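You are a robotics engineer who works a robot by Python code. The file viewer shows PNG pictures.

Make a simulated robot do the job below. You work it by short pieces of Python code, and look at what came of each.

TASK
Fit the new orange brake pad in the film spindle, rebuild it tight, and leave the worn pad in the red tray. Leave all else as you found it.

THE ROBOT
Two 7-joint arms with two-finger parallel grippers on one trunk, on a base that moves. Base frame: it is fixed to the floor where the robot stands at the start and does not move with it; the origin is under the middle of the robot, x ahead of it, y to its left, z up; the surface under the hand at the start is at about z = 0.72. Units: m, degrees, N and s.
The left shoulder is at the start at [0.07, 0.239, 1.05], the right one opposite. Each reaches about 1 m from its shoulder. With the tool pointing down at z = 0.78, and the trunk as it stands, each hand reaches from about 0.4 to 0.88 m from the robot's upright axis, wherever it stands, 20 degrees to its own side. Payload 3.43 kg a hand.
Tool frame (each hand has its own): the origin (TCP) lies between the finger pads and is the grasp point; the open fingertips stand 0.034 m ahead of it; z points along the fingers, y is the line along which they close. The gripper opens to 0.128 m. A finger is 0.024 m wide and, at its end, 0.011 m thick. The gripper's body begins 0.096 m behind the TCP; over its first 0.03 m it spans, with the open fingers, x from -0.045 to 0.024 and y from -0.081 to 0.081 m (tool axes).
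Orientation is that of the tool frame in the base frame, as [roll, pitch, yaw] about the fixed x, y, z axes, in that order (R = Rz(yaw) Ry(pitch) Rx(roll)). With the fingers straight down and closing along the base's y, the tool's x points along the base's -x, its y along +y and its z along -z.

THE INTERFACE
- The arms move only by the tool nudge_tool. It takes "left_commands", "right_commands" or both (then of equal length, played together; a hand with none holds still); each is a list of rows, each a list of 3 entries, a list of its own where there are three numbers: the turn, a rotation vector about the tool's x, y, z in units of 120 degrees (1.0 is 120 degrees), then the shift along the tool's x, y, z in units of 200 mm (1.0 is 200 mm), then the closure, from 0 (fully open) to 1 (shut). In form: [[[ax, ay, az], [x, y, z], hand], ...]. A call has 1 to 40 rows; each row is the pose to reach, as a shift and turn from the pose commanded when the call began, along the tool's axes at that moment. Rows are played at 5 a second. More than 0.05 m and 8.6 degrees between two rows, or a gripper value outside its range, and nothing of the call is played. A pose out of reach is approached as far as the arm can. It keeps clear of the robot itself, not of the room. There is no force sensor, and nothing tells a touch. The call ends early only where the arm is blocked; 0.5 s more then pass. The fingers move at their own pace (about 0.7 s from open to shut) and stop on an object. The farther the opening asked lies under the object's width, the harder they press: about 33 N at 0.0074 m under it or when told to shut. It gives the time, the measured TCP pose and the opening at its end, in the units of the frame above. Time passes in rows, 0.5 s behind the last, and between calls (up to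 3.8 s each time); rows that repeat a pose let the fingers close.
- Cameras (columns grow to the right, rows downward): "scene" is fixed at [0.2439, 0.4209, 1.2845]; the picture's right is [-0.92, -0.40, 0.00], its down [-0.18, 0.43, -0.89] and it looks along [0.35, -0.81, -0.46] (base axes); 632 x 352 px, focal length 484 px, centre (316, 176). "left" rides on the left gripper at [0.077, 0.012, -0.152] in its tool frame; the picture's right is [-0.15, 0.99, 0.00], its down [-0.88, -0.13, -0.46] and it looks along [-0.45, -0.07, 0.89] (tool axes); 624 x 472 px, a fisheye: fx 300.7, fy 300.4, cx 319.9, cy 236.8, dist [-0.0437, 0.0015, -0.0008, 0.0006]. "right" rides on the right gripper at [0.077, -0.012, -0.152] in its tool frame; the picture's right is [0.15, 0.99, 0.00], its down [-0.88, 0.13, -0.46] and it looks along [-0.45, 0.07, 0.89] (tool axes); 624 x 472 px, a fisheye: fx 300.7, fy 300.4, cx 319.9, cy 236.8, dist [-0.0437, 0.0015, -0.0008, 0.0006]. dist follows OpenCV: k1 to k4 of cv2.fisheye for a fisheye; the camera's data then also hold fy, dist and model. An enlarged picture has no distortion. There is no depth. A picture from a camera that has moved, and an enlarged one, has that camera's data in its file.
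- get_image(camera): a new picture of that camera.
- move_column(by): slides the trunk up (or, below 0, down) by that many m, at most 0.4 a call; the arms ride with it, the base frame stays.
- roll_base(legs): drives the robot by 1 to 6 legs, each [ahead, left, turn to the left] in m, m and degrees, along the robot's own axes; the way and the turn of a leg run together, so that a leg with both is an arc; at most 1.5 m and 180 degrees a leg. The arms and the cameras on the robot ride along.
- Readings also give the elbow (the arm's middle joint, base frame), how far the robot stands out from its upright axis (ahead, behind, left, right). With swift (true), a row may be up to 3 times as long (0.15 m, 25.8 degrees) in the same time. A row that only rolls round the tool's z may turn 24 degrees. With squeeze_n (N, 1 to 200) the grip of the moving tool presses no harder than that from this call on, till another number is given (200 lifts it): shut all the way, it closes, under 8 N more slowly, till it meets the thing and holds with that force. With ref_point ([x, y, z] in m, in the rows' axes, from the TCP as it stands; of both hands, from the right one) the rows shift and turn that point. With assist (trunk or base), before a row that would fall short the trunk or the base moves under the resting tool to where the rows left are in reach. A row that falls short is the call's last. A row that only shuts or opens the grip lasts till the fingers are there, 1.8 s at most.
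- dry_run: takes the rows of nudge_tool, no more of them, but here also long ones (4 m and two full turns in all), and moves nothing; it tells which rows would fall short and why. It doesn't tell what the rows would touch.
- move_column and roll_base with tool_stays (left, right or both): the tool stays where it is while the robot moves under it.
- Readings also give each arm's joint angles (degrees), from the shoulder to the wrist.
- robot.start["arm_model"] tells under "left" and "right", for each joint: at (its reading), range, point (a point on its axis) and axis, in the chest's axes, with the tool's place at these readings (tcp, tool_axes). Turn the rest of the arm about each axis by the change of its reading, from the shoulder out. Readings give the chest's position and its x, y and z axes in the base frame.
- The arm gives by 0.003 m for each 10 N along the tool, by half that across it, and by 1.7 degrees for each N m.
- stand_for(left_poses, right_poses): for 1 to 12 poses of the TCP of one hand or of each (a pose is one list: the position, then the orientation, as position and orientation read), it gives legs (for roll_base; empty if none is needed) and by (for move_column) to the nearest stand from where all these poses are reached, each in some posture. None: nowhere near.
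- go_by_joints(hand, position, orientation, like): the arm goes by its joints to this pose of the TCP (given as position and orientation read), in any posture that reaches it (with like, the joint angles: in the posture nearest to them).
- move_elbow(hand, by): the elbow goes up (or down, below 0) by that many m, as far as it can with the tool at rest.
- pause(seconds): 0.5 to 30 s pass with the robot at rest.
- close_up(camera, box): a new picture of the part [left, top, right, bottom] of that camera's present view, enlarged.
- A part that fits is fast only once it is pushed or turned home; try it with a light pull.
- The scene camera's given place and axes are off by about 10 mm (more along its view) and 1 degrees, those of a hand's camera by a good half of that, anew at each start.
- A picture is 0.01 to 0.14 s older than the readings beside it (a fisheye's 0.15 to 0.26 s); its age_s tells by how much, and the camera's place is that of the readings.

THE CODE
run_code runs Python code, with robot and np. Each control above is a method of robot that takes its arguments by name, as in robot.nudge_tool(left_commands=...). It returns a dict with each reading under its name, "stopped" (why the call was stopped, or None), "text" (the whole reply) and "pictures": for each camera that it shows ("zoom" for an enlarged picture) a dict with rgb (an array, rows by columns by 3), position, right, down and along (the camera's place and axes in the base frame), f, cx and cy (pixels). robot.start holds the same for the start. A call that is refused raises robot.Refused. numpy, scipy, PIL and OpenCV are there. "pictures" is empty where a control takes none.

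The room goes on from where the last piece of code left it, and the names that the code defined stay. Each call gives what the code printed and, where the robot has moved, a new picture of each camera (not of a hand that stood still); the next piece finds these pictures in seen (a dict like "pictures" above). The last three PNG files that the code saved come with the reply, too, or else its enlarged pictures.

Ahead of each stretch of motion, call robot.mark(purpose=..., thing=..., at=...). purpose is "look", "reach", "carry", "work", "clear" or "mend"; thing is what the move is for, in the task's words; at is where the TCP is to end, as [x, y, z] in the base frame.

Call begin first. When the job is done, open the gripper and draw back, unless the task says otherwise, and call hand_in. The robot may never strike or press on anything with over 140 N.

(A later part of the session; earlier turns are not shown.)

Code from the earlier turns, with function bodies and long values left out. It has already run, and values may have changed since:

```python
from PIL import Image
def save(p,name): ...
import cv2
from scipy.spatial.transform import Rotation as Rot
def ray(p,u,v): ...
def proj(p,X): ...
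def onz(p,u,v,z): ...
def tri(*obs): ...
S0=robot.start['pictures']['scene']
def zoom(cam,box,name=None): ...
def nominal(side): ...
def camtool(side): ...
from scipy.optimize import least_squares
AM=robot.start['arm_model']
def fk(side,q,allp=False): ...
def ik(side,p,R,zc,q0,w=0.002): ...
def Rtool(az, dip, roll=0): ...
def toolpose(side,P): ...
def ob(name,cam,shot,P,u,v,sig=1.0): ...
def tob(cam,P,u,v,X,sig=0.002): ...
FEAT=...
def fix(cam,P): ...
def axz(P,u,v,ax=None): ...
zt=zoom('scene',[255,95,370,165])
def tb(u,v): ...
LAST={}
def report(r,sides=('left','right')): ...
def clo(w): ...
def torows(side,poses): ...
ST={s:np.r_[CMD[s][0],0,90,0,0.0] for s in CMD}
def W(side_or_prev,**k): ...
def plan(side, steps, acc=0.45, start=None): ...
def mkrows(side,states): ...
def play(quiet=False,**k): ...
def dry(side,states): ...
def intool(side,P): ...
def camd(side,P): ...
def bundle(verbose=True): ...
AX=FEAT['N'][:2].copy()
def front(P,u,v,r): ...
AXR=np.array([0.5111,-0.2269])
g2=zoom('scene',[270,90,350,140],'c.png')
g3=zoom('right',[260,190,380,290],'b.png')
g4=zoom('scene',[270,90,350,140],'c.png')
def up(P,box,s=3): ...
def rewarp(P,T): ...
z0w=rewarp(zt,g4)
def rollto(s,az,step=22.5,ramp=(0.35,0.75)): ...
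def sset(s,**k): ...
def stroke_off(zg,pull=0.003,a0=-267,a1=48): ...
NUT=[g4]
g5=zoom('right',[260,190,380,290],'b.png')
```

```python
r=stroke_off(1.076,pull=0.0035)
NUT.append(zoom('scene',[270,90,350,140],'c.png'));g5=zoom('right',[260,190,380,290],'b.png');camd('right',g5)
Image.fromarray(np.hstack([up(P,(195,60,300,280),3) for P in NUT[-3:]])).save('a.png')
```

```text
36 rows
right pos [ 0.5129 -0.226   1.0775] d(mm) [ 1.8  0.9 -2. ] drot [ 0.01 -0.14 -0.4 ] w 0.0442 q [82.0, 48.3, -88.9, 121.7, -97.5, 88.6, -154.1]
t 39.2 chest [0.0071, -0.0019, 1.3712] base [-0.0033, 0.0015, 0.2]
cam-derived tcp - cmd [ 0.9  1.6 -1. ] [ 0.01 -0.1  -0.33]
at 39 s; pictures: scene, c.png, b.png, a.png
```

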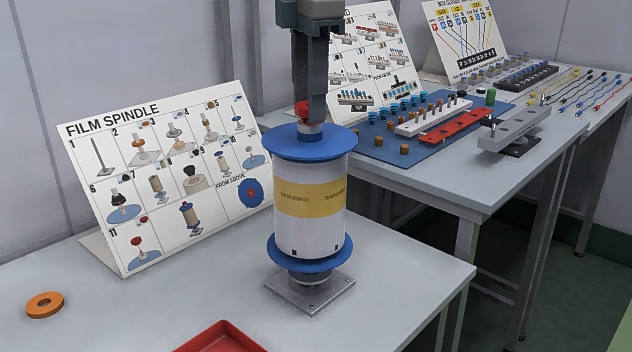

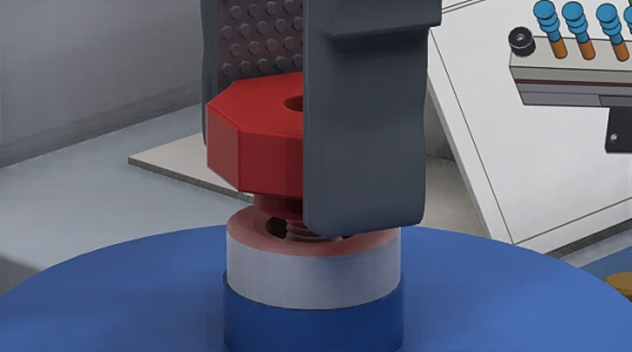

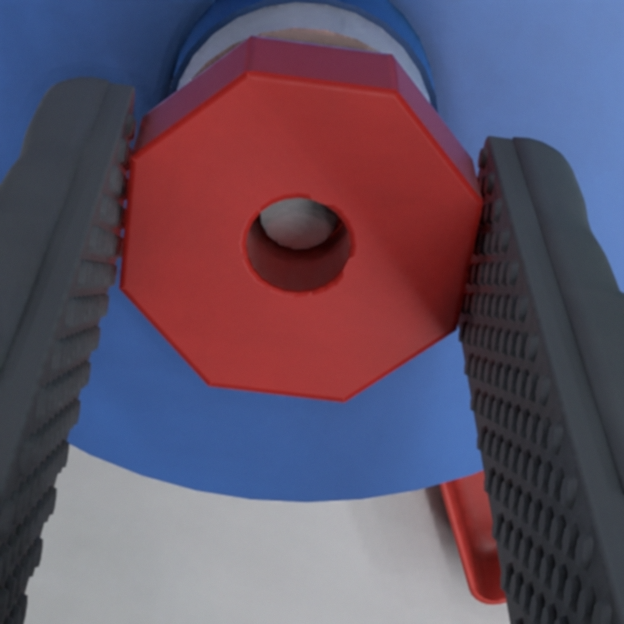

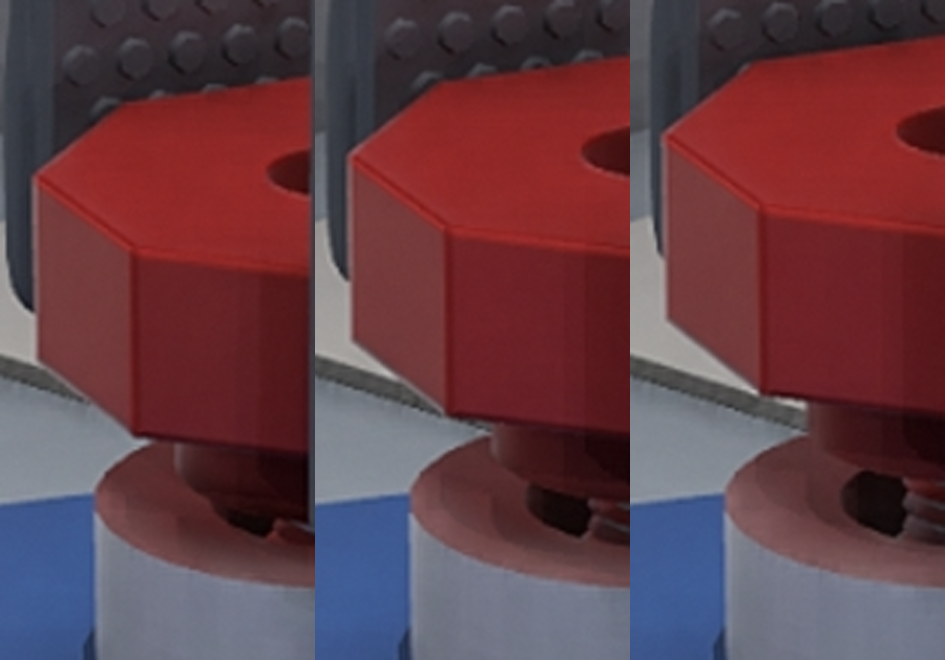

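```python
def nutrow(P):
    a=P['rgb'].astype(float);red=(a[...,0]-a[...,1])/(a[...,0]+a[...,1]+1)
    out=[]
    for c in range(214,232):
        col=red[60:215,c];idx=np.where(col>0.12)[0];e=idx[0]
        while e+1<len(col) and col[e+1]>0.08:e+=1
        out.append(60+e)
    return np.mean(out)
n0=nutrow(z0w);print([round((n0-nutrow(P))/4.4,2) for P in NUT])
h=(n0-nutrow(NUT[-1]))/4400
for k in range(3):
    r=stroke_off(1.0735+h,pull=0.004)
    NUT.append(zoom('scene',[270,90,350,140],'c.png'));h2=(n0-nutrow(NUT[-1]))/4400
    print('height',h2,'rise',h2-h);d=h2-h;h=h2
    if d>0.0021 or d<0.001:break
g5=zoom('right',[260,190,380,290],'b.png');camd('right',g5)
Image.fromarray(np.hstack([up(P,(195,40,300,280),3) for P in NUT[-3:]])).save('a.png')
```

```text
[np.float64(5.44), np.float64(10.58), np.float64(9.51)]
36 rows
right pos [ 0.5111 -0.2253  1.0846] d(mm) [ 0.   1.6 -2.4] drot [ 0.16 -0.28 -0.  ] w 0.0442 q [82.1, 48.4, -87.6, 121.9, -96.9, 89.6, -154.6]
t 47.8 chest [0.0071, -0.0011, 1.3701] base [-0.0033, 0.0016, 0.2]
height 0.01013888888888889 rise 0.0006313131313131302
cam-derived tcp - cmd [ 0.3  2.  -1.8] [ 0.21 -0.2   0.09]
at 48 s; pictures: scene, right, c.png, b.png, a.png
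```

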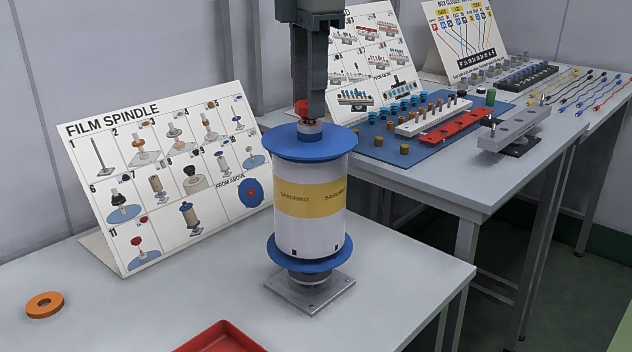

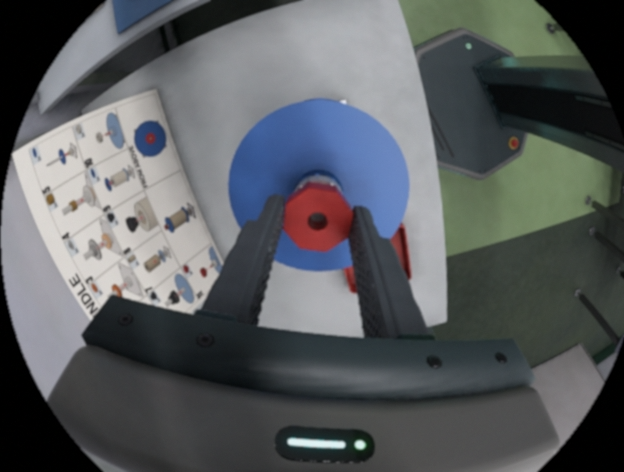

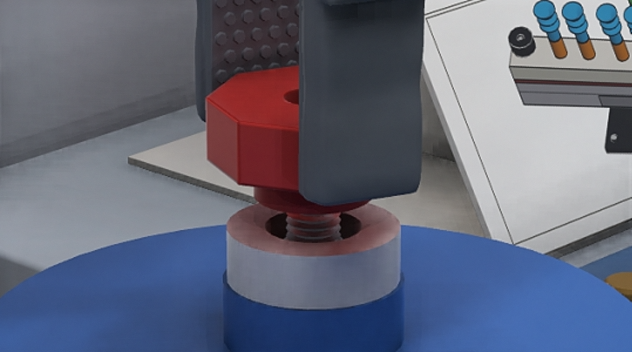

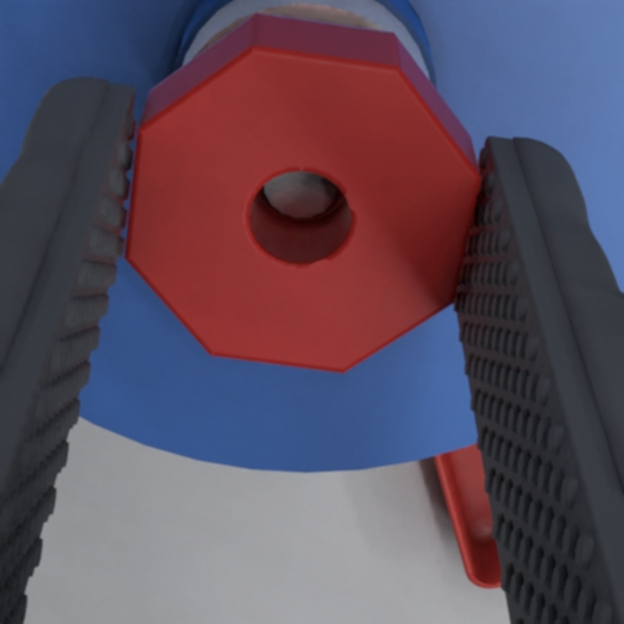

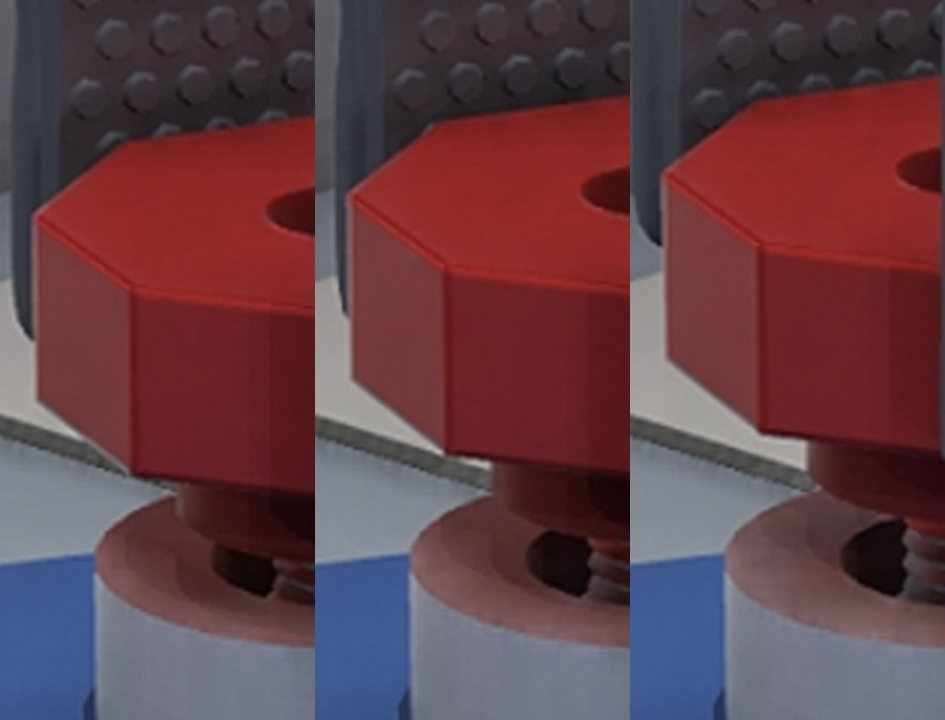

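```python
TPL=NUT[0]['rgb'][122:210,212:262]
def nuth(P):
    m=cv2.matchTemplate(P['rgb'][20:240,200:274],TPL,cv2.TM_CCOEFF_NORMED);_,mx,_,(x,y)=cv2.minMaxLoc(m)
    a,b,c=m[y-1:y+2,x];y=y+0.5*(a-c)/(a-2*b+c)
    return (122-(y+20))/4400+0.0015,x+200-212,round(mx,2)
print([nuth(P) for P in (z0w,*NUT)])
h=nuth(NUT[-1])[0]
assert abs(h-0.0062)<0.0005
for k in range(3):
    r=stroke_off(1.074+h,pull=0.004)
    NUT.append(zoom('scene',[270,90,350,140],'c.png'));h2,dx,sc=nuth(NUT[-1])
    print('height',h2,'rise',h2-h,dx,sc);d=h2-h;h=h2
    if d>0.002 or d<0.0011:break
g5=zoom('right',[260,190,380,290],'b.png');camd('right',g5)
Image.fromarray(np.hstack([up(P,(195,20,300,280),3) for P in NUT[-3:]])).save('a.png')
```

```text
[(np.float32(0.00015171256), -2, 0.84), (np.float32(0.0015021206), 0, 1.0), (np.float32(0.0020014506), 6, 0.88), (np.float32(0.0061759446), -2, 0.79), (np.float32(0.0071907546), -5, 0.88)]
Traceback (most recent call last):
  File "code26", line 9, in <module>
    assert abs(h-0.0062)<0.0005
           ^^^^^^^^^^^^^^^^^^^^
AssertionError
at 48 s; pictures: none, as the robot has not moved
```

```python
def nutrow(P):
    a=P['rgb'].astype(float);red=(a[...,0]-a[...,1])/(a[...,0]+a[...,1]+1);out=[]
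    for c in range(212,222):
        y=215
        while y>1 and red[y,c]<0.17:y-=1
        out.append(y+(red[y,c]-0.17)/(red[y,c]-red[y+1,c]))
    return np.mean(out)
n0=nutrow(z0w);hs=[(n0-nutrow(P))/4400 for P in NUT];print(np.array(hs)*1000)
h=hs[-1]
assert abs(h-0.0062)<0.0005
for k in range(3):
    r=stroke_off(1.074+h,pull=0.004)
    NUT.append(zoom('scene',[270,90,350,140],'c.png'));h2=(n0-nutrow(NUT[-1]))/4400
    print('height',h2,'rise',h2-h);d=h2-h;h=h2
    if d>0.002 or d<0.0011:break
g5=zoom('right',[260,190,380,290],'b.png');camd('right',g5)
Image.fromarray(np.hstack([up(P,(195,20,300,280),3) for P in NUT[-3:]])).save('a.png')
```

```text
[1.4748 2.9293 4.4877 6.0302]
36 rows
right pos [ 0.5106 -0.2254  1.0849] d(mm) [-0.5  1.5  0.9] drot [ 0.08 -0.21  0.2 ] w 0.0442 q [81.7, 48.4, -87.0, 121.8, -96.8, 89.9, -154.9]
t 56.7 chest [0.0072, -0.0009, 1.37] base [-0.0033, 0.0015, 0.2]
height 0.011107949474073692 rise 0.005077725812590827
cam-derived tcp - cmd [1.  1.2 1. ] [ 0.14 -0.21  0.2 ]
at 57 s; pictures: scene, c.png, b.png, a.png
```

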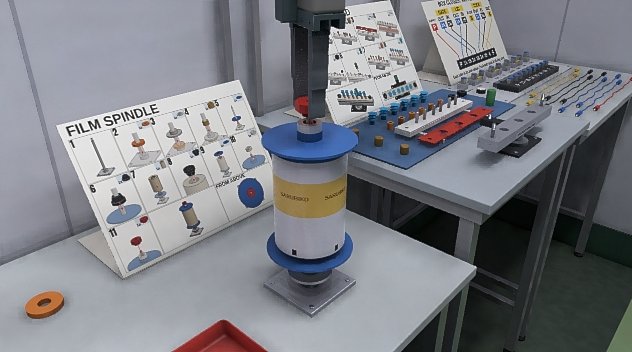

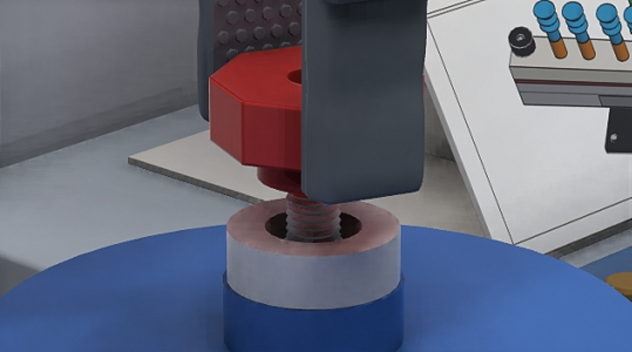

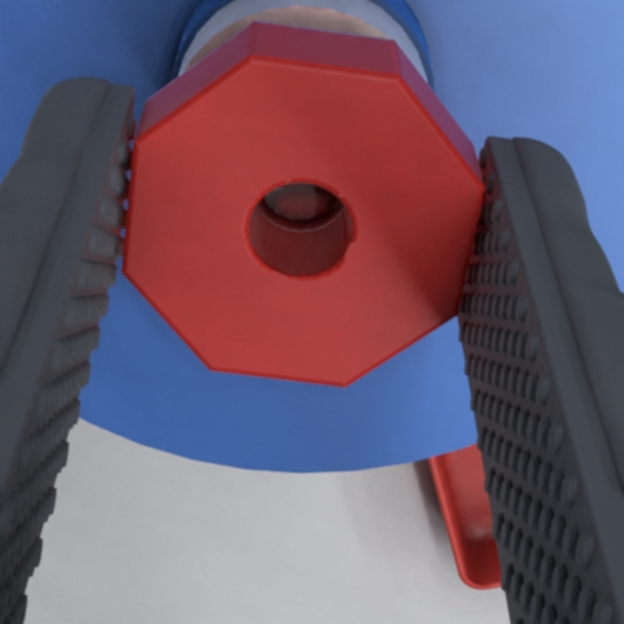

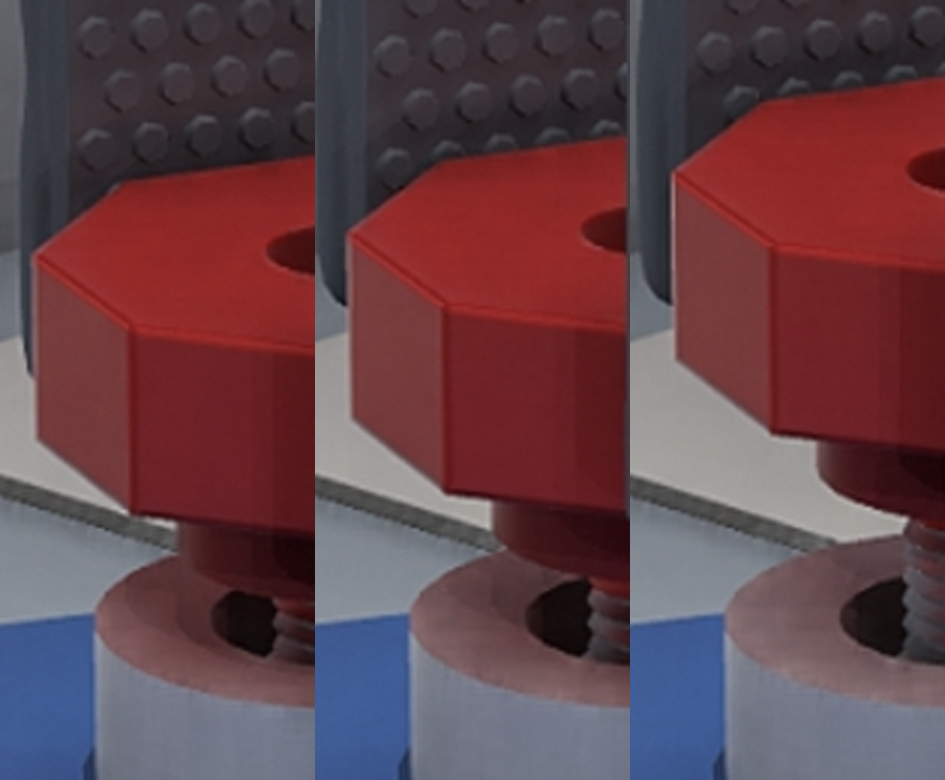

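```python
NUTGRIP=dict(xy=AXR.copy(),az=48,dz=1.0733)
rng=np.random.default_rng(0)
def margin(side,q):
    lo,hi=np.array(AM[side]['range']).T;return float(np.min(np.minimum(q-lo,hi-q)))
def ikm(side,p,R,zc,q0,w=0.003):
    lo,hi=np.array(AM[side]['range']).T;pc=np.array(p)-[0.006,0,zc]
    def f(q):
        T,Rt=fk(side,q)
        return np.r_[(T-pc)*300,Rot.from_matrix(Rt@R.T).as_rotvec()*60,w*(q-q0),0.03*np.maximum(0,15-(q-lo)),0.03*np.maximum(0,15-(hi-q))]
    s=least_squares(f,np.clip(q0,lo+1,hi-1),bounds=(lo,hi),max_nfev=60)
    return s.x,np.linalg.norm(s.fun[:6])
def slide(side,path,zc,q,verbose=False):
    out=[]
    for p,R in path:
        q,e=ikm(side,p,R,zc,q);out.append((q,e))
        if verbose:print('  ',np.round(p,3),q.round(0),round(e,2),(fk(side,q,True)[2][3]+[0,0,zc]).round(2))
    return out
def interp(a,b,n=6): return [((a+(b-a)*t)[:3],Rtool(*(a+(b-a)*t)[3:6])) for t in np.linspace(0,1,n+1)[1:]]
qr=np.array(LAST['right_joint angles']);
for zc in (1.37,1.2):
  for az in (0,30,60,90):
    a=np.r_[.45,-.35,1.0,az-180,90,0];a=np.r_[.45,-.35,1.0,az,90,180.];q=qr.copy();q[6]=-108+180-az
    b=np.r_[AX,0.794,az,0,180];c=np.r_[AX,1.07,az,0,180]
    o=slide('right',interp(a,a,1)+interp(a,b)+interp(b,c,4),zc,q)
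    print(zc,az,o[6][0].round(0),round(o[6][1],2),(fk('right',o[6][0],True)[2][3]+[0,0,zc]).round(2),o[-1][0].round(0),round(o[-1][1],2),(fk('right',o[-1][0],True)[2][3]+[0,0,zc]).round(2))
```

```text
1.37 0 [ -17.    7.  -11.   85. -149.  -25.  -25.] 0.0 [-0.02 -0.28  0.95] [ -20.  -14.    8.  135. -153.   29.  -35.] 0.01 [-0.04 -0.14  0.97]
1.37 30 [  -4.   35.  -42.   80. -149.  -34.   -2.] 0.0 [ 0.07 -0.47  1.01] [ -17.   37.   -9.  129. -143.   11.   -4.] 0.0 [-0.   -0.49  1.03]
1.37 60 [   3.   30.  -25.   63.  -34.   60. -128.] 0.0 [ 0.12 -0.44  1.  ] [  -2.   56.  -23.  114.  -31.   28. -101.] 0.0 [ 0.09 -0.59  1.12]
1.37 90 [  30.   28.  -60.   28.  -27.   93. -136.] 0.0 [ 0.28 -0.41  1.04] [  31.   59.  -54.   93.  -20.   62. -108.] 0.0 [ 0.21 -0.59  1.17]
1.2 0 [ -23.   -4.    2.  118. -149.    7.  -34.] 0.0 [-0.07 -0.21  0.79] [  -5.  -18.    9.  144. -160.   40.  -31.] 16.52 [ 0.06 -0.11  0.79]
1.2 30 [ -15.   39.  -21.  113. -149.   -7.   -2.] 0.0 [ 0.01 -0.5   0.86] [  -4.   48.   -4.  144. -150.   29.   23.] 4.75 [ 0.08 -0.56  0.91]
1.2 60 [  -3.   46.  -24.   99.  -32.   39. -111.] 0.0 [ 0.08 -0.54  0.89] [ 12.  73. -24. 129. -25.  16. -85.] 0.0 [ 0.12 -0.64  1.07]
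1.2 90 [  32.   52.  -64.   78.  -17.   68. -121.] 0.0 [ 0.23 -0.56  0.97] [ 49.  69. -59. 108. -13.  55. -94.] 0.0 [ 0.21 -0.63  1.1 ]
at 57 s; pictures: none, as the robot has not moved
```

```python
T1=FEAT['T1'][:2];vv=FEAT['T2'][:2]-T1;vv/=np.linalg.norm(vv);uu=np.array([vv[1],-vv[0]])
PN=tb(0.05,0.372);print(PN)
NUTTOOL=g5
pl=plan('right',[dict(z=1.125,v=0.08,r=0.015),dict(xy=PN,z=1.115,az=-19,r=0.06),dict(z=0.785,r=0.005),dict(z=0.7565,v=0.04)])
dry('right',pl)
robot.mark(purpose='carry',thing='red nut to the table',at=[*PN,0.7565])
r=play(right=pl)
u,v=proj(fix('scene',S0),[*PN,0.73])[0]
n1=zoom('scene',[int(u-45),int(v-30),int(u+45),min(352,int(v+25))],'a.png');n2=zoom('right',[260,190,380,290],'b.png');camd('right',n2)
print(proj(fix('scene',n1),[[*PN,0.718],[*PN,0.740]]))
```

```text
[ 0.4063 -0.0703]
every row is in reach
23 rows
right pos [ 0.406  -0.0661  0.7601] d(mm) [-0.3  4.2  3.6] drot [0.22 0.03 0.1 ] w 0.0442 q [54.2, 23.3, -107.0, 104.0, -131.9, 71.6, -68.1]
t 61.8 chest [0.0058, -0.0011, 1.3691] base [-0.0033, 0.0015, 0.2]
cam-derived tcp - cmd [-0.1  3.5  2.9] [0.15 0.06 0.01]
[[320.6134 457.1139]
 [322.6577 381.4221]]
at 62 s; pictures: scene, right, a.png, b.png
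```

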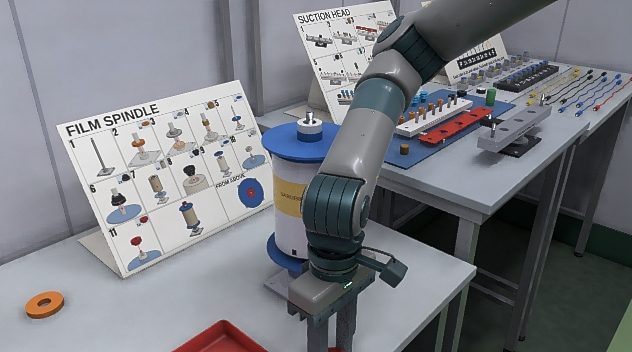

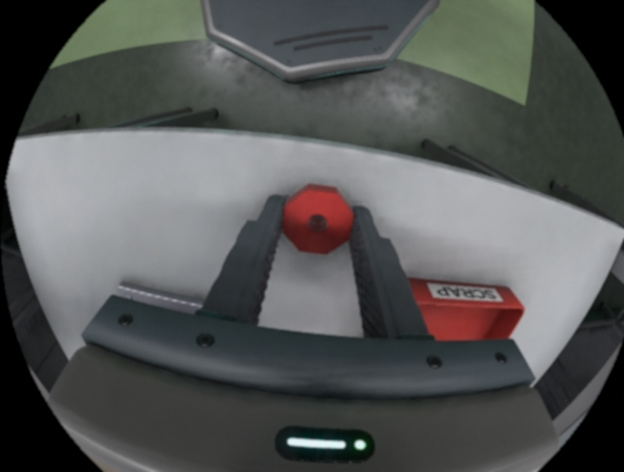

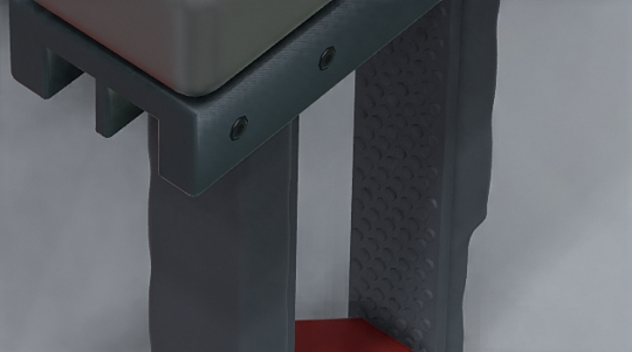

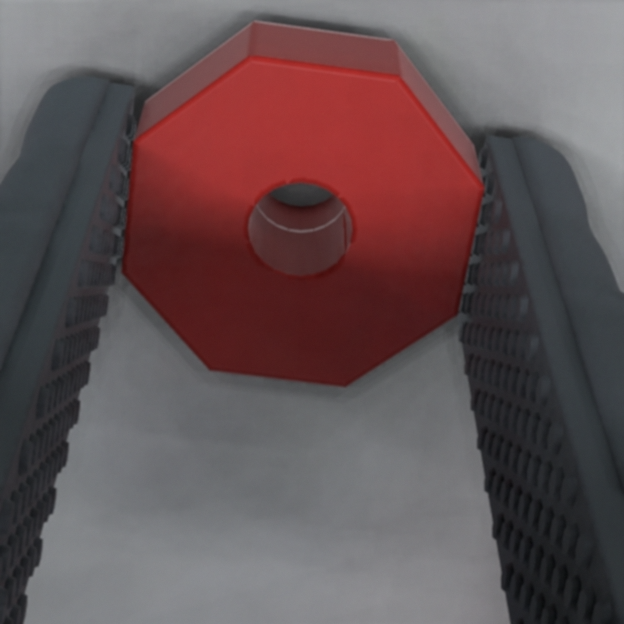

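```python
def armpts(side,r=None):
    r=LAST if r is None else r
    T,Rt,P=fk(side,np.array(r[side+'_joint angles']),True)
    return P@np.array(r['chest axes'])+r['chest position']
P=armpts('right');print(P,LAST['right_elbow'])
def segd(a,b,pts):
    t=np.clip((pts-a)@(b-a)/((b-a)@(b-a)),0,1);return np.min(np.linalg.norm(pts-a-t[:,None]*(b-a),axis=1))
th=np.linspace(0,2*np.pi,90);rim=np.c_[AX[0]+.075*np.cos(th),AX[1]+.075*np.sin(th),np.full(90,1.009)]
print('forearm axis to flange rim',segd(P[3],P[5],rim),'to tip',segd(P[3],P[5],np.array([[*AX,1.05]])))
f1=zoom('scene',[270,95,350,145],'a.png');f2=zoom('scene',[255,90,420,290],'b.png')
print(proj(fix('scene',f2),P[3:7]))
```

```text
[[ 0.0721 -0.1629  1.3696]
 [ 0.0721 -0.2391  1.3697]
 [ 0.1678 -0.29    1.3006]
 [ 0.3955 -0.3801  1.1246]
 [ 0.4149 -0.2837  1.0699]
 [ 0.4039 -0.0668  0.9977]
 [ 0.4039 -0.0668  0.9427]] [0.3916, -0.3781, 1.1246]
forearm axis to flange rim 0.055817798075039914 to tip 0.11107518343155678
[[447.2814 -71.0228]
 [393.9804  12.4834]
 [315.0187 202.2887]
 [313.1147 268.4942]]
at 62 s; pictures: a.png, b.png
```

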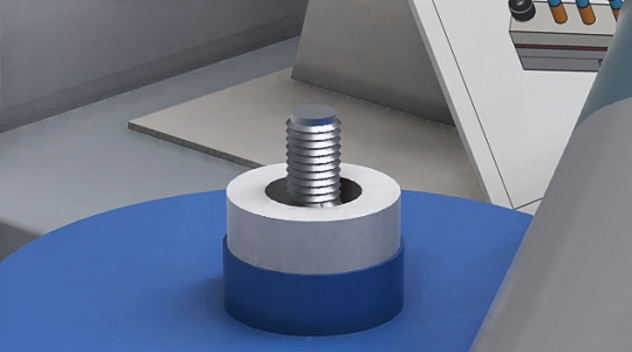

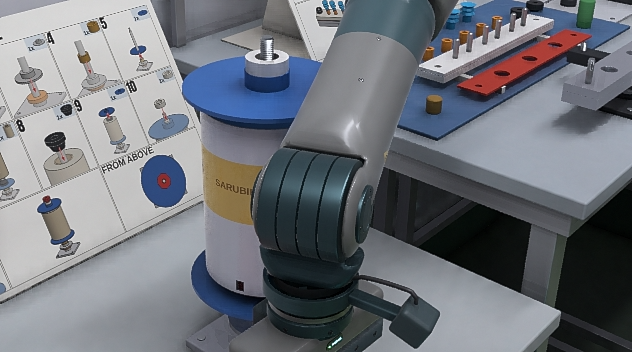

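```python
ZT=0.7202
NUTPLACE=ST['right'].copy()
robot.mark(purpose='clear',thing='red nut',at=[*PN,0.80])
r=play(right=[sset(ST['right'],z=0.759),sset(ST['right'],z=0.759,w=0.06)],quiet=True)
n3=zoom('right',[260,190,380,290],'a.png');camd('right',n3)
robot.mark(purpose='reach',thing='top flange with its spacer',at=[*AXR,1.046])
r=play(right=plan('right',[dict(z=1.125,r=0.06),dict(xy=AXR,z=1.115,r=0.03),dict(z=1.046,v=0.1)]))
h1=zoom('right',[260,190,380,290],'b.png');camd('right',h1);h2=zoom('scene',[270,95,350,145],'c.png')
```

```text
cam-derived tcp - cmd [0.1 3.7 1.8] [0.12 0.09 0.08]
18 rows
right pos [ 0.5093 -0.2246  1.0463] d(mm) [-1.8  2.3  0.3] drot [0.35 0.09 0.1 ] w 0.0602 q [78.2, 48.0, -88.2, 120.7, -100.5, 87.8, -88.3]
t 67.1 chest [0.0058, -0.0005, 1.3661] base [-0.0033, 0.0015, 0.2]
cam-derived tcp - cmd [ 0.1  3.  -0.4] [0.18 0.04 0.08]
at 67 s; pictures: scene, right, a.png, b.png, c.png
```

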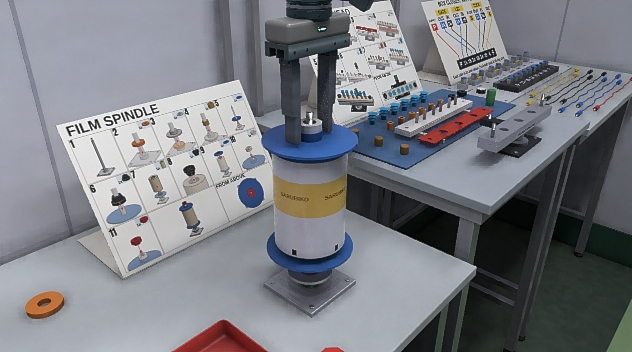

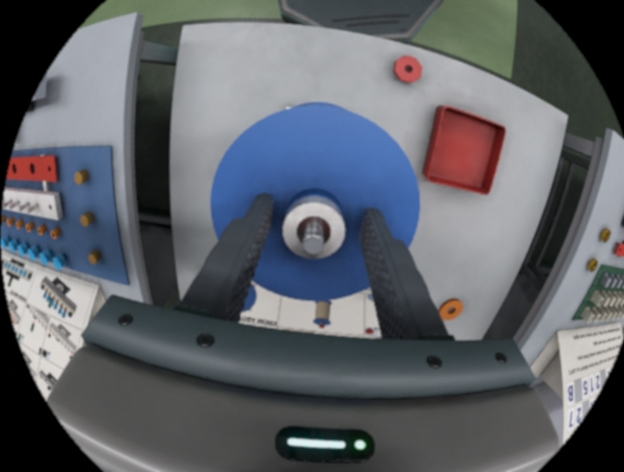

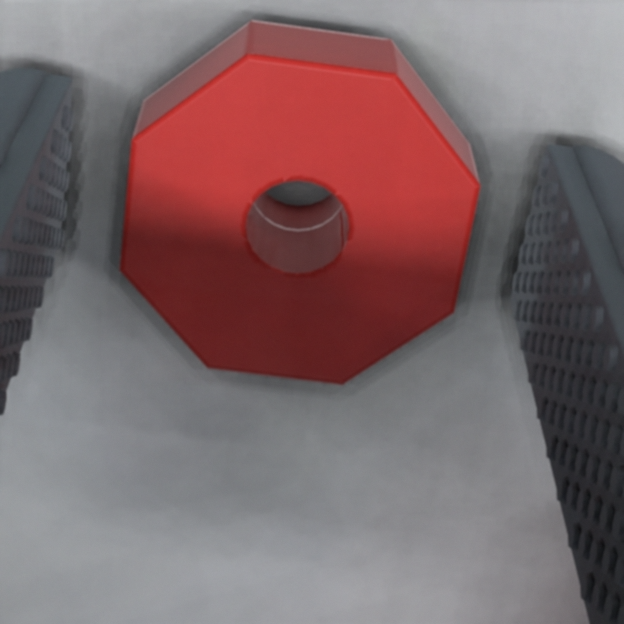

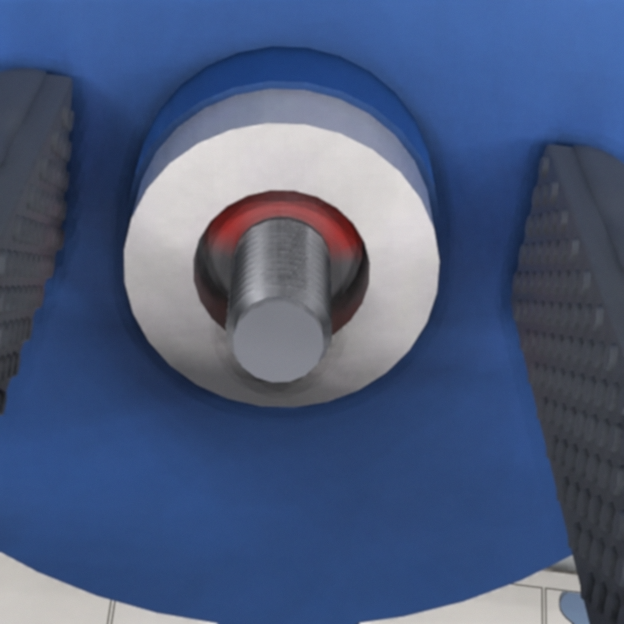

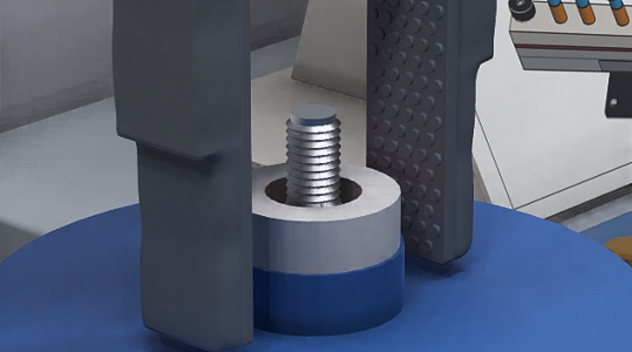

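```python
print('tip',axz(fix('scene',f1),313.5,112),'spacer top',axz(fix('scene',f1),313.5,192))
ZTIP=axz(fix('scene',f1),313.5,112)[0]
print(onz(fix('right',h1),279,341,ZTIP),onz(fix('right',h1),281.5,265,1.0352))
Q=intool('right',h1);print(onz(Q,279,341,1.0456-ZTIP),onz(Q,281.5,265,1.0456-1.0352))
a=onz(Q,194,265,0.0104);b=onz(Q,370,265,0.0104);print('spacer hole',np.linalg.norm(a-b));a=onz(Q,124,265,0.0104);b=onz(Q,440,265,0.0104);print('spacer',np.linalg.norm(a-b))
Rt=Rtool(*ST['right'][3:6]);tips=np.array([[sx*0.012,sy*0.0306,0.034] for sy in(-1,1) for sx in (1,-1)])
t,Rt=toolpose('right',h1);print(proj(fix('scene',h2),tips@Rt.T+t))
Q=intool('right',NUTTOOL);print('nut in tool',onz(Q,301,229,1.084-1.0575-0.0107))
```

```text
tip (np.float64(1.0525), 0.0001) spacer top (np.float64(1.0342), 0.0001)
[ 0.5105 -0.2256  1.0525] [ 0.5097 -0.2255  1.0352]
[ 0.0001 -0.0018 -0.0069] [ 0.0009 -0.0021  0.0104]
spacer hole 0.020774938035785916
spacer 0.03730046624724476
[[436.0809 268.8701]
 [356.3263 242.6997]
 [247.3746 346.6429]
 [166.8615 317.5039]]
nut in tool [ 0.0034 -0.0001  0.0158]
at 67 s; pictures: none, as the robot has not moved
```

```python
AXR=np.array([0.5101,-0.2287])
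r=play(right=[sset(ST['right'],xy=AXR,w=0.05),sset(ST['right'],xy=AXR,w=0)])
FLGRIP=ST['right'].copy();h3=zoom('right',[260,190,380,290],'a.png');camd('right',h3)
Q=intool('right',h3)
PF=tb(0.18,0.08);print(PF)
robot.mark(purpose='carry',thing='top flange with its spacer to the table',at=[*PF,0.762])
r=play(right=plan('right',[dict(z=1.115,v=0.06)],acc=0.25))
h4=zoom('right',[260,190,380,290],'b.png');h5=zoom('scene',[255,60,370,165],'c.png')
```

```text
2 rows
right pos [ 0.5088 -0.2268  1.0457] d(mm) [-1.3  1.9 -0.3] drot [ 0.32 -0.    0.1 ] w 0.0392 q [78.0, 48.4, -88.2, 121.0, -100.7, 87.7, -88.4]
t 68.6 chest [0.0057, -0.0006, 1.3661] base [-0.0033, 0.0015, 0.2]
cam-derived tcp - cmd [ 0.1  1.3 -0.6] [ 0.22 -0.01  0.07]
[ 0.4338 -0.3888]
7 rows
right pos [ 0.5082 -0.228   1.1149] d(mm) [-1.9  0.7 -0.1] drot [0.25 0.12 0.1 ] w 0.0392 q [84.6, 48.8, -85.3, 122.6, -92.7, 92.3, -87.5]
t 70.5 chest [0.0064, -0.0014, 1.3665] base [-0.0033, 0.0015, 0.2]
at 70 s; pictures: scene, right, a.png, b.png, c.png
```

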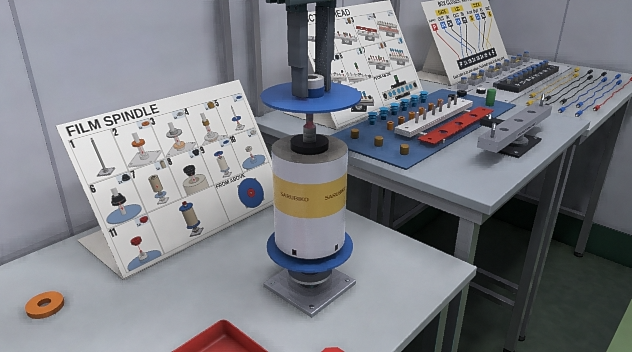

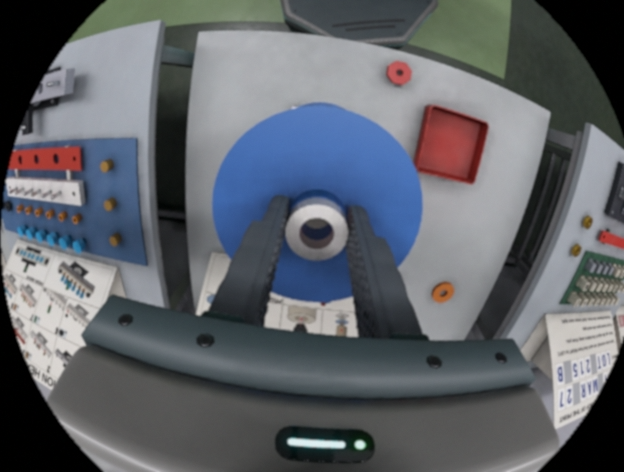

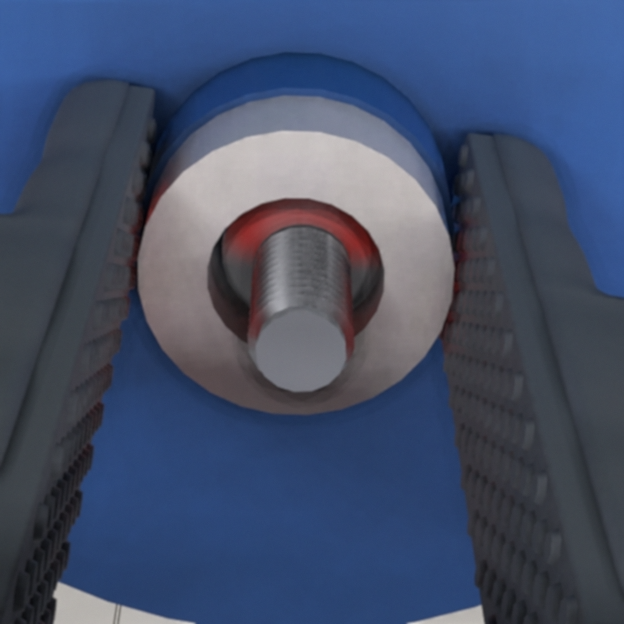

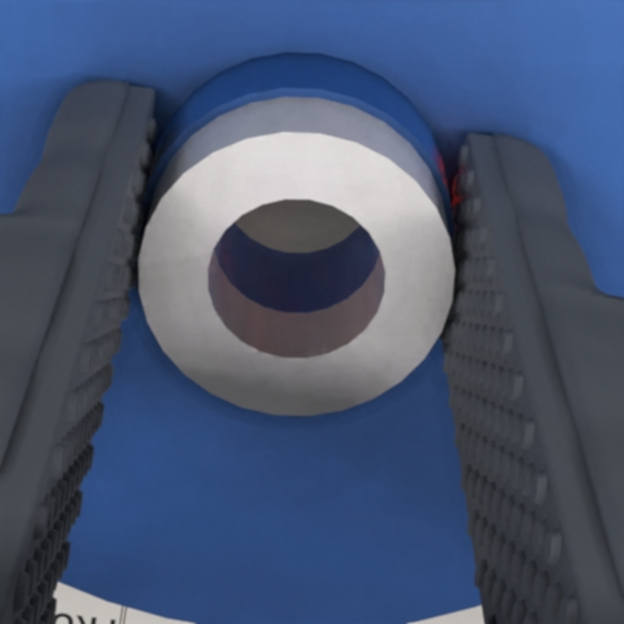

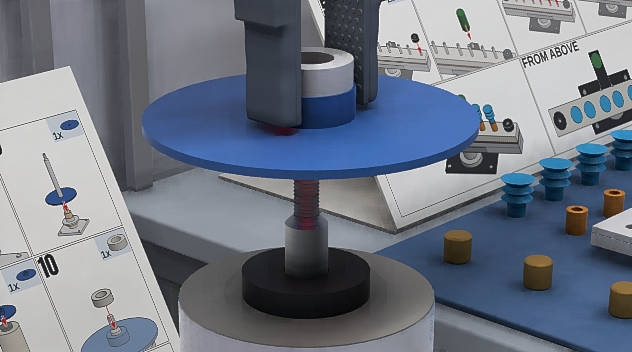

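```python
pl=plan('right',[dict(xy=PF,r=0.04),dict(z=0.79,r=0.005),dict(z=0.762,v=0.04)])
dry('right',pl)
r=play(right=pl)
h6=zoom('right',[260,190,380,290],'a.png');camd('right',h6)
u,v=proj(fix('scene',S0),[*PF,0.73])[0]
h7=zoom('scene',[int(u-55),int(v-35),int(u+55),int(v+30)],'b.png');f3=zoom('scene',[265,105,355,170],'c.png')
```

```text
every row is in reach
18 rows
right pos [ 0.4312 -0.3878  0.7636] d(mm) [-2.6  1.   1.6] drot [-0.09  0.03  0.  ] w 0.0392 q [51.2, 59.3, -99.9, 102.5, -124.4, 54.6, -104.6]
t 74.4 chest [0.0053, -0.0022, 1.3711] base [-0.0033, 0.0015, 0.2]
cam-derived tcp - cmd [-1.4  1.9  1.2] [0.   0.02 0.04]
at 74 s; pictures: scene, right, a.png, b.png, c.png
```

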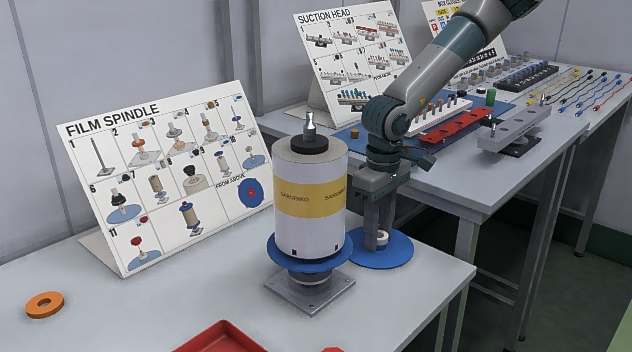

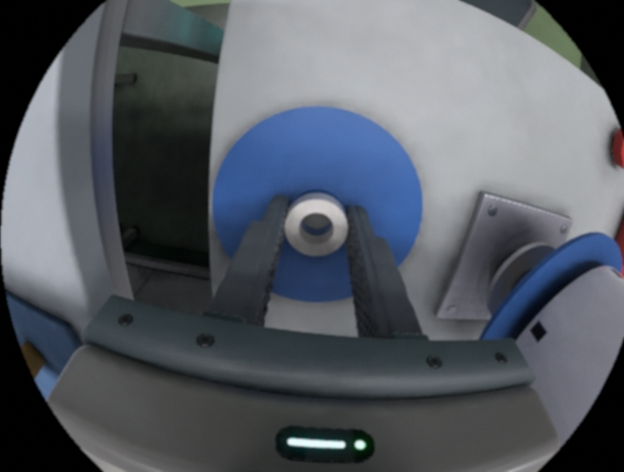

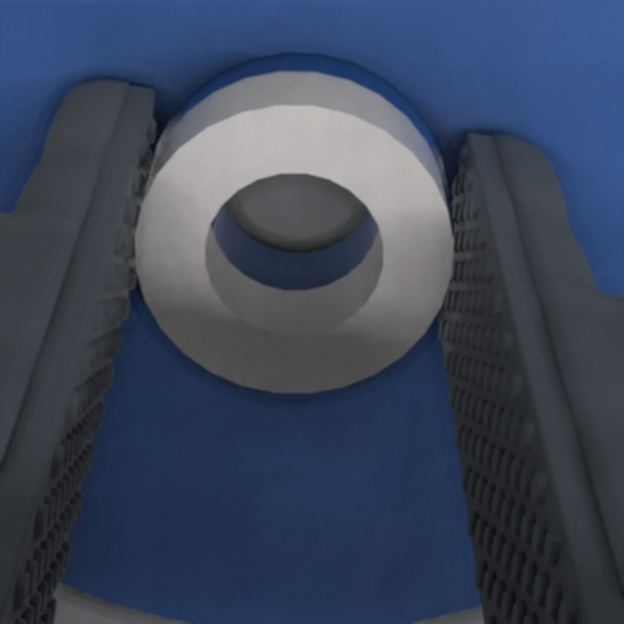

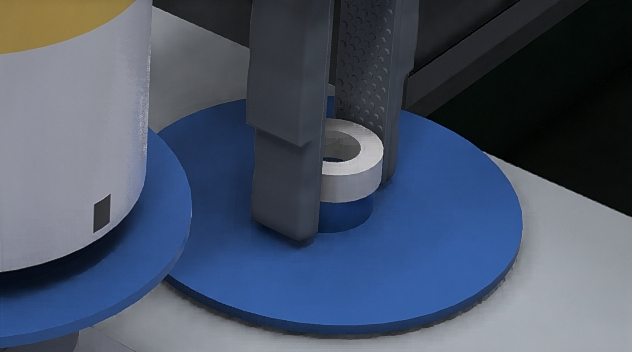

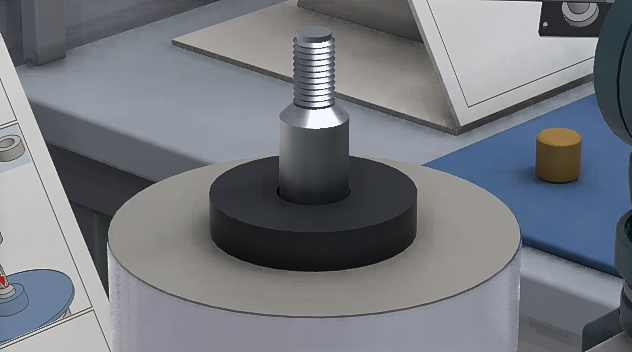

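```python
box7=[int(u-55),int(v-35),int(u+55),int(v+30)]
r=play(right=[sset(ST['right'],z=0.7595)])
h8=zoom('scene',box7,'b.png');camd('right',zoom('right',[260,190,380,290],'a.png'))
def shift(A,B,box):
    g=lambda P:cv2.cvtColor(P['rgb'],cv2.COLOR_RGB2GRAY).astype(np.float32)
    a=g(A)[box[1]:box[3],box[0]:box[2]];m=cv2.matchTemplate(g(B),a,cv2.TM_CCOEFF_NORMED);_,mx,_,(x,y)=cv2.minMaxLoc(m)
    f=lambda a,b,c:0.5*(a-c)/(a-2*b+c)
    return round(float(x+f(*m[y,x-1:x+2])-box[0]),2),round(float(y+f(*m[y-1:y+2,x])-box[1]),2),round(mx,2)
print(shift(h7,h8,(240,100,385,250)),shift(h7,h8,(380,220,540,330)),h7['f']/0.99/1000)
```

```text
1 rows
right pos [ 0.4303 -0.3883  0.7611] d(mm) [-3.5  0.5  1.6] drot [ 0.09 -0.03  0.  ] w 0.0392 q [51.0, 59.1, -99.9, 102.3, -124.5, 54.3, -104.5]
t 75.0 chest [0.0052, -0.0021, 1.3711] base [-0.0033, 0.0015, 0.2]
cam-derived tcp - cmd [-2.   0.6  3.5] [ 0.1  -0.07  0.05]
(0.49, 6.96, 0.99) (0.77, 2.77, 0.97) 2.645050505050505
at 75 s; pictures: scene, b.png, a.png
```

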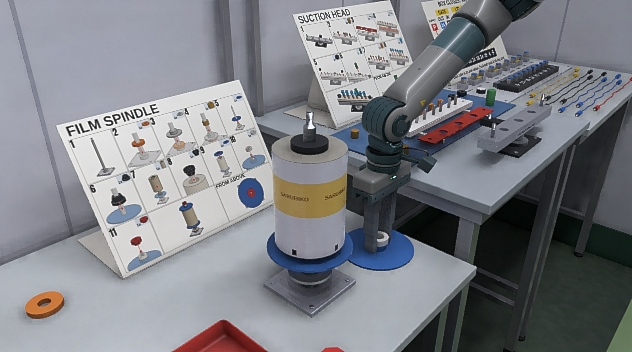

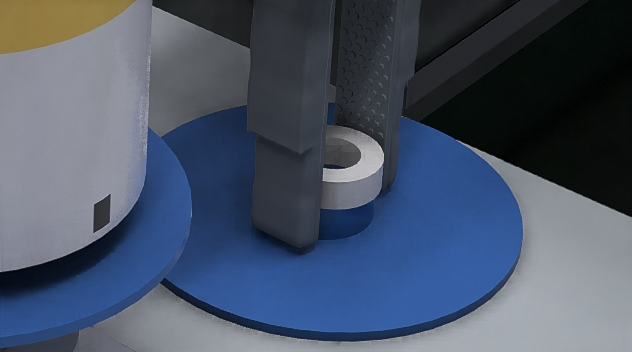

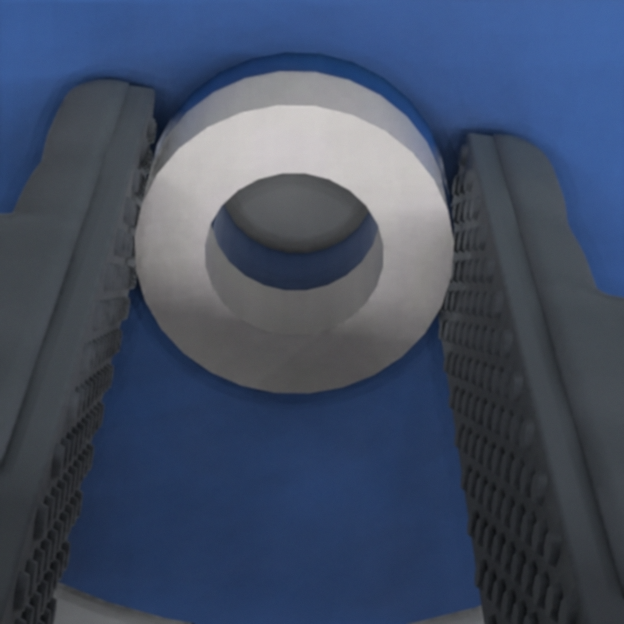

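```python
ZT=0.719
robot.mark(purpose='clear',thing='top flange',at=[*PF,0.80])
r=play(right=[sset(ST['right'],z=0.7585),sset(ST['right'],z=0.7585,w=0.058)],quiet=True)
FLPLACE=ST['right'].copy();h9=zoom('scene',box7,'b.png');print(shift(h8,h9,(340,110,395,215)))
robot.mark(purpose='reach',thing='film roll with its top cone',at=[*AXR,0.98])
r=play(right=plan('right',[dict(z=0.83,r=0.02),dict(z=1.125,w=0.128,r=0.06),dict(xy=AXR,z=1.115,r=0.03),dict(z=1.038,v=0.1)]))
k1=zoom('right',[200,130,440,330],'a.png');camd('right',k1);k2=zoom('scene',[255,105,370,170],'c.png')
```

```text
(0.14, 0.27, 0.96)
19 rows
right pos [ 0.5076 -0.2276  1.0397] d(mm) [-2.5  1.1  1.7] drot [-0.16  0.16 -0.2 ] w 0.127 q [76.4, 48.2, -88.1, 120.5, -102.2, 87.5, -88.4]
t 80.0 chest [0.0076, -0.0012, 1.3719] base [-0.0033, 0.0015, 0.2]
cam-derived tcp - cmd [-0.6  1.3  2.2] [-0.03  0.07 -0.18]
at 80 s; pictures: scene, right, b.png, a.png, c.png
```

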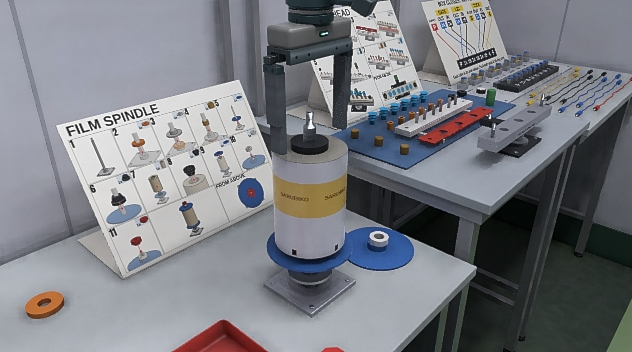

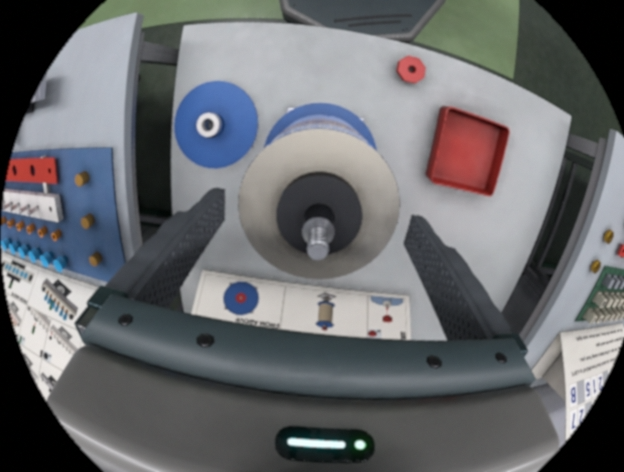

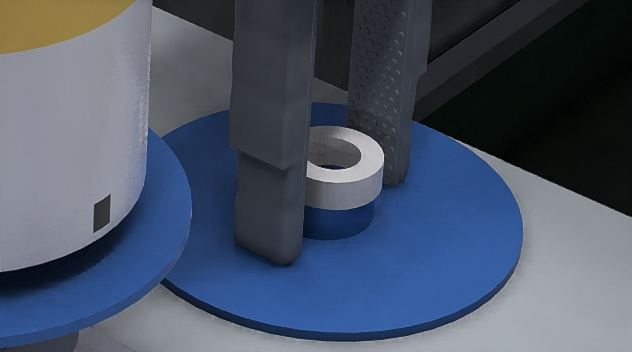

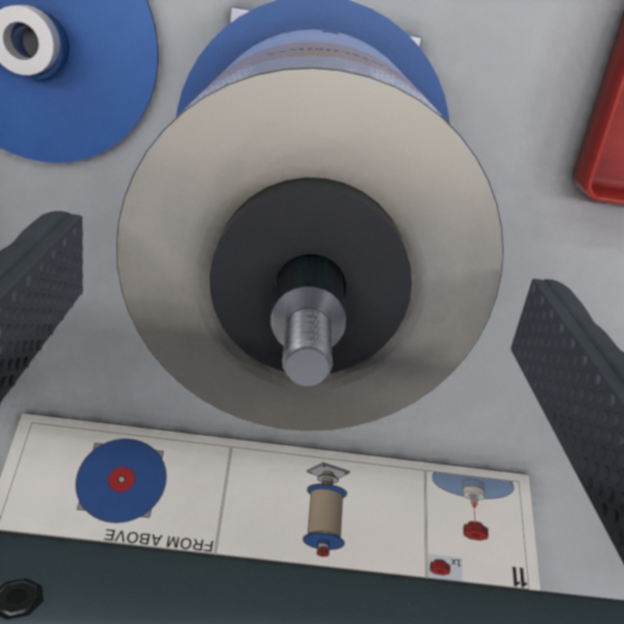

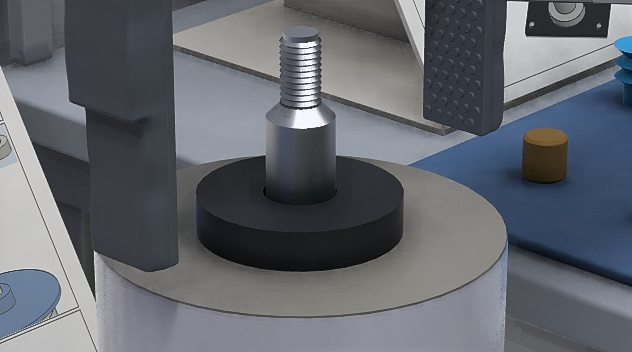

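```python
def circfit(Q,pts,z):
    X=np.array([onz(Q,u,v,z)[:2] for u,v in pts]);A=np.c_[2*X,np.ones(len(X))];s=np.linalg.lstsq(A,(X**2).sum(1),rcond=None)[0]
    r=np.sqrt(s[2]+s[0]**2+s[1]**2);return s[:2],r,np.std(np.linalg.norm(X-s[:2],axis=1))
Q=intool('right',k1)
print(onz(Q,307,367,1.040-ZTIP))
print(circfit(Q,[(117,250),(503,245),(310,68),(310,430)],1.040-0.9935),circfit(Q,[(210,280),(411,280)]+[(311,182)],1.040-1.005))
print(circfit(fix('right',k1),[(117,250),(503,245),(310,68),(310,430)],0.9935))
Q=fix('scene',k2)
for nm,uv in dict(shL=(266,119),shR=(336,119),thrL=(279,98),coneL=(196,194),rollL=(95,237),rollR=(508,237)).items(): print(nm,axz(Q,*uv))
```

```text
[-0.0003  0.0008 -0.0125]
(array([-0.0004,  0.001 ]), np.float64(0.05852479765663929), np.float64(2.4291450258179243e-05)) (array([0.0012, 0.001 ]), np.float64(0.029111126523160575), np.float64(4.479036755155477e-18))
(array([ 0.5102, -0.2267]), np.float64(0.058572159373522975), np.float64(3.809132286640761e-05))
shL (np.float64(1.0266), -0.0098)
shR (np.float64(1.0267), 0.0101)
thrL (np.float64(1.0329), -0.0061)
coneL (np.float64(1.0041), -0.0301)
rollL (np.float64(0.9923), -0.0594)
rollR (np.float64(0.9923), 0.0601)
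at 80 s; pictures: none, as the robot has not moved
```

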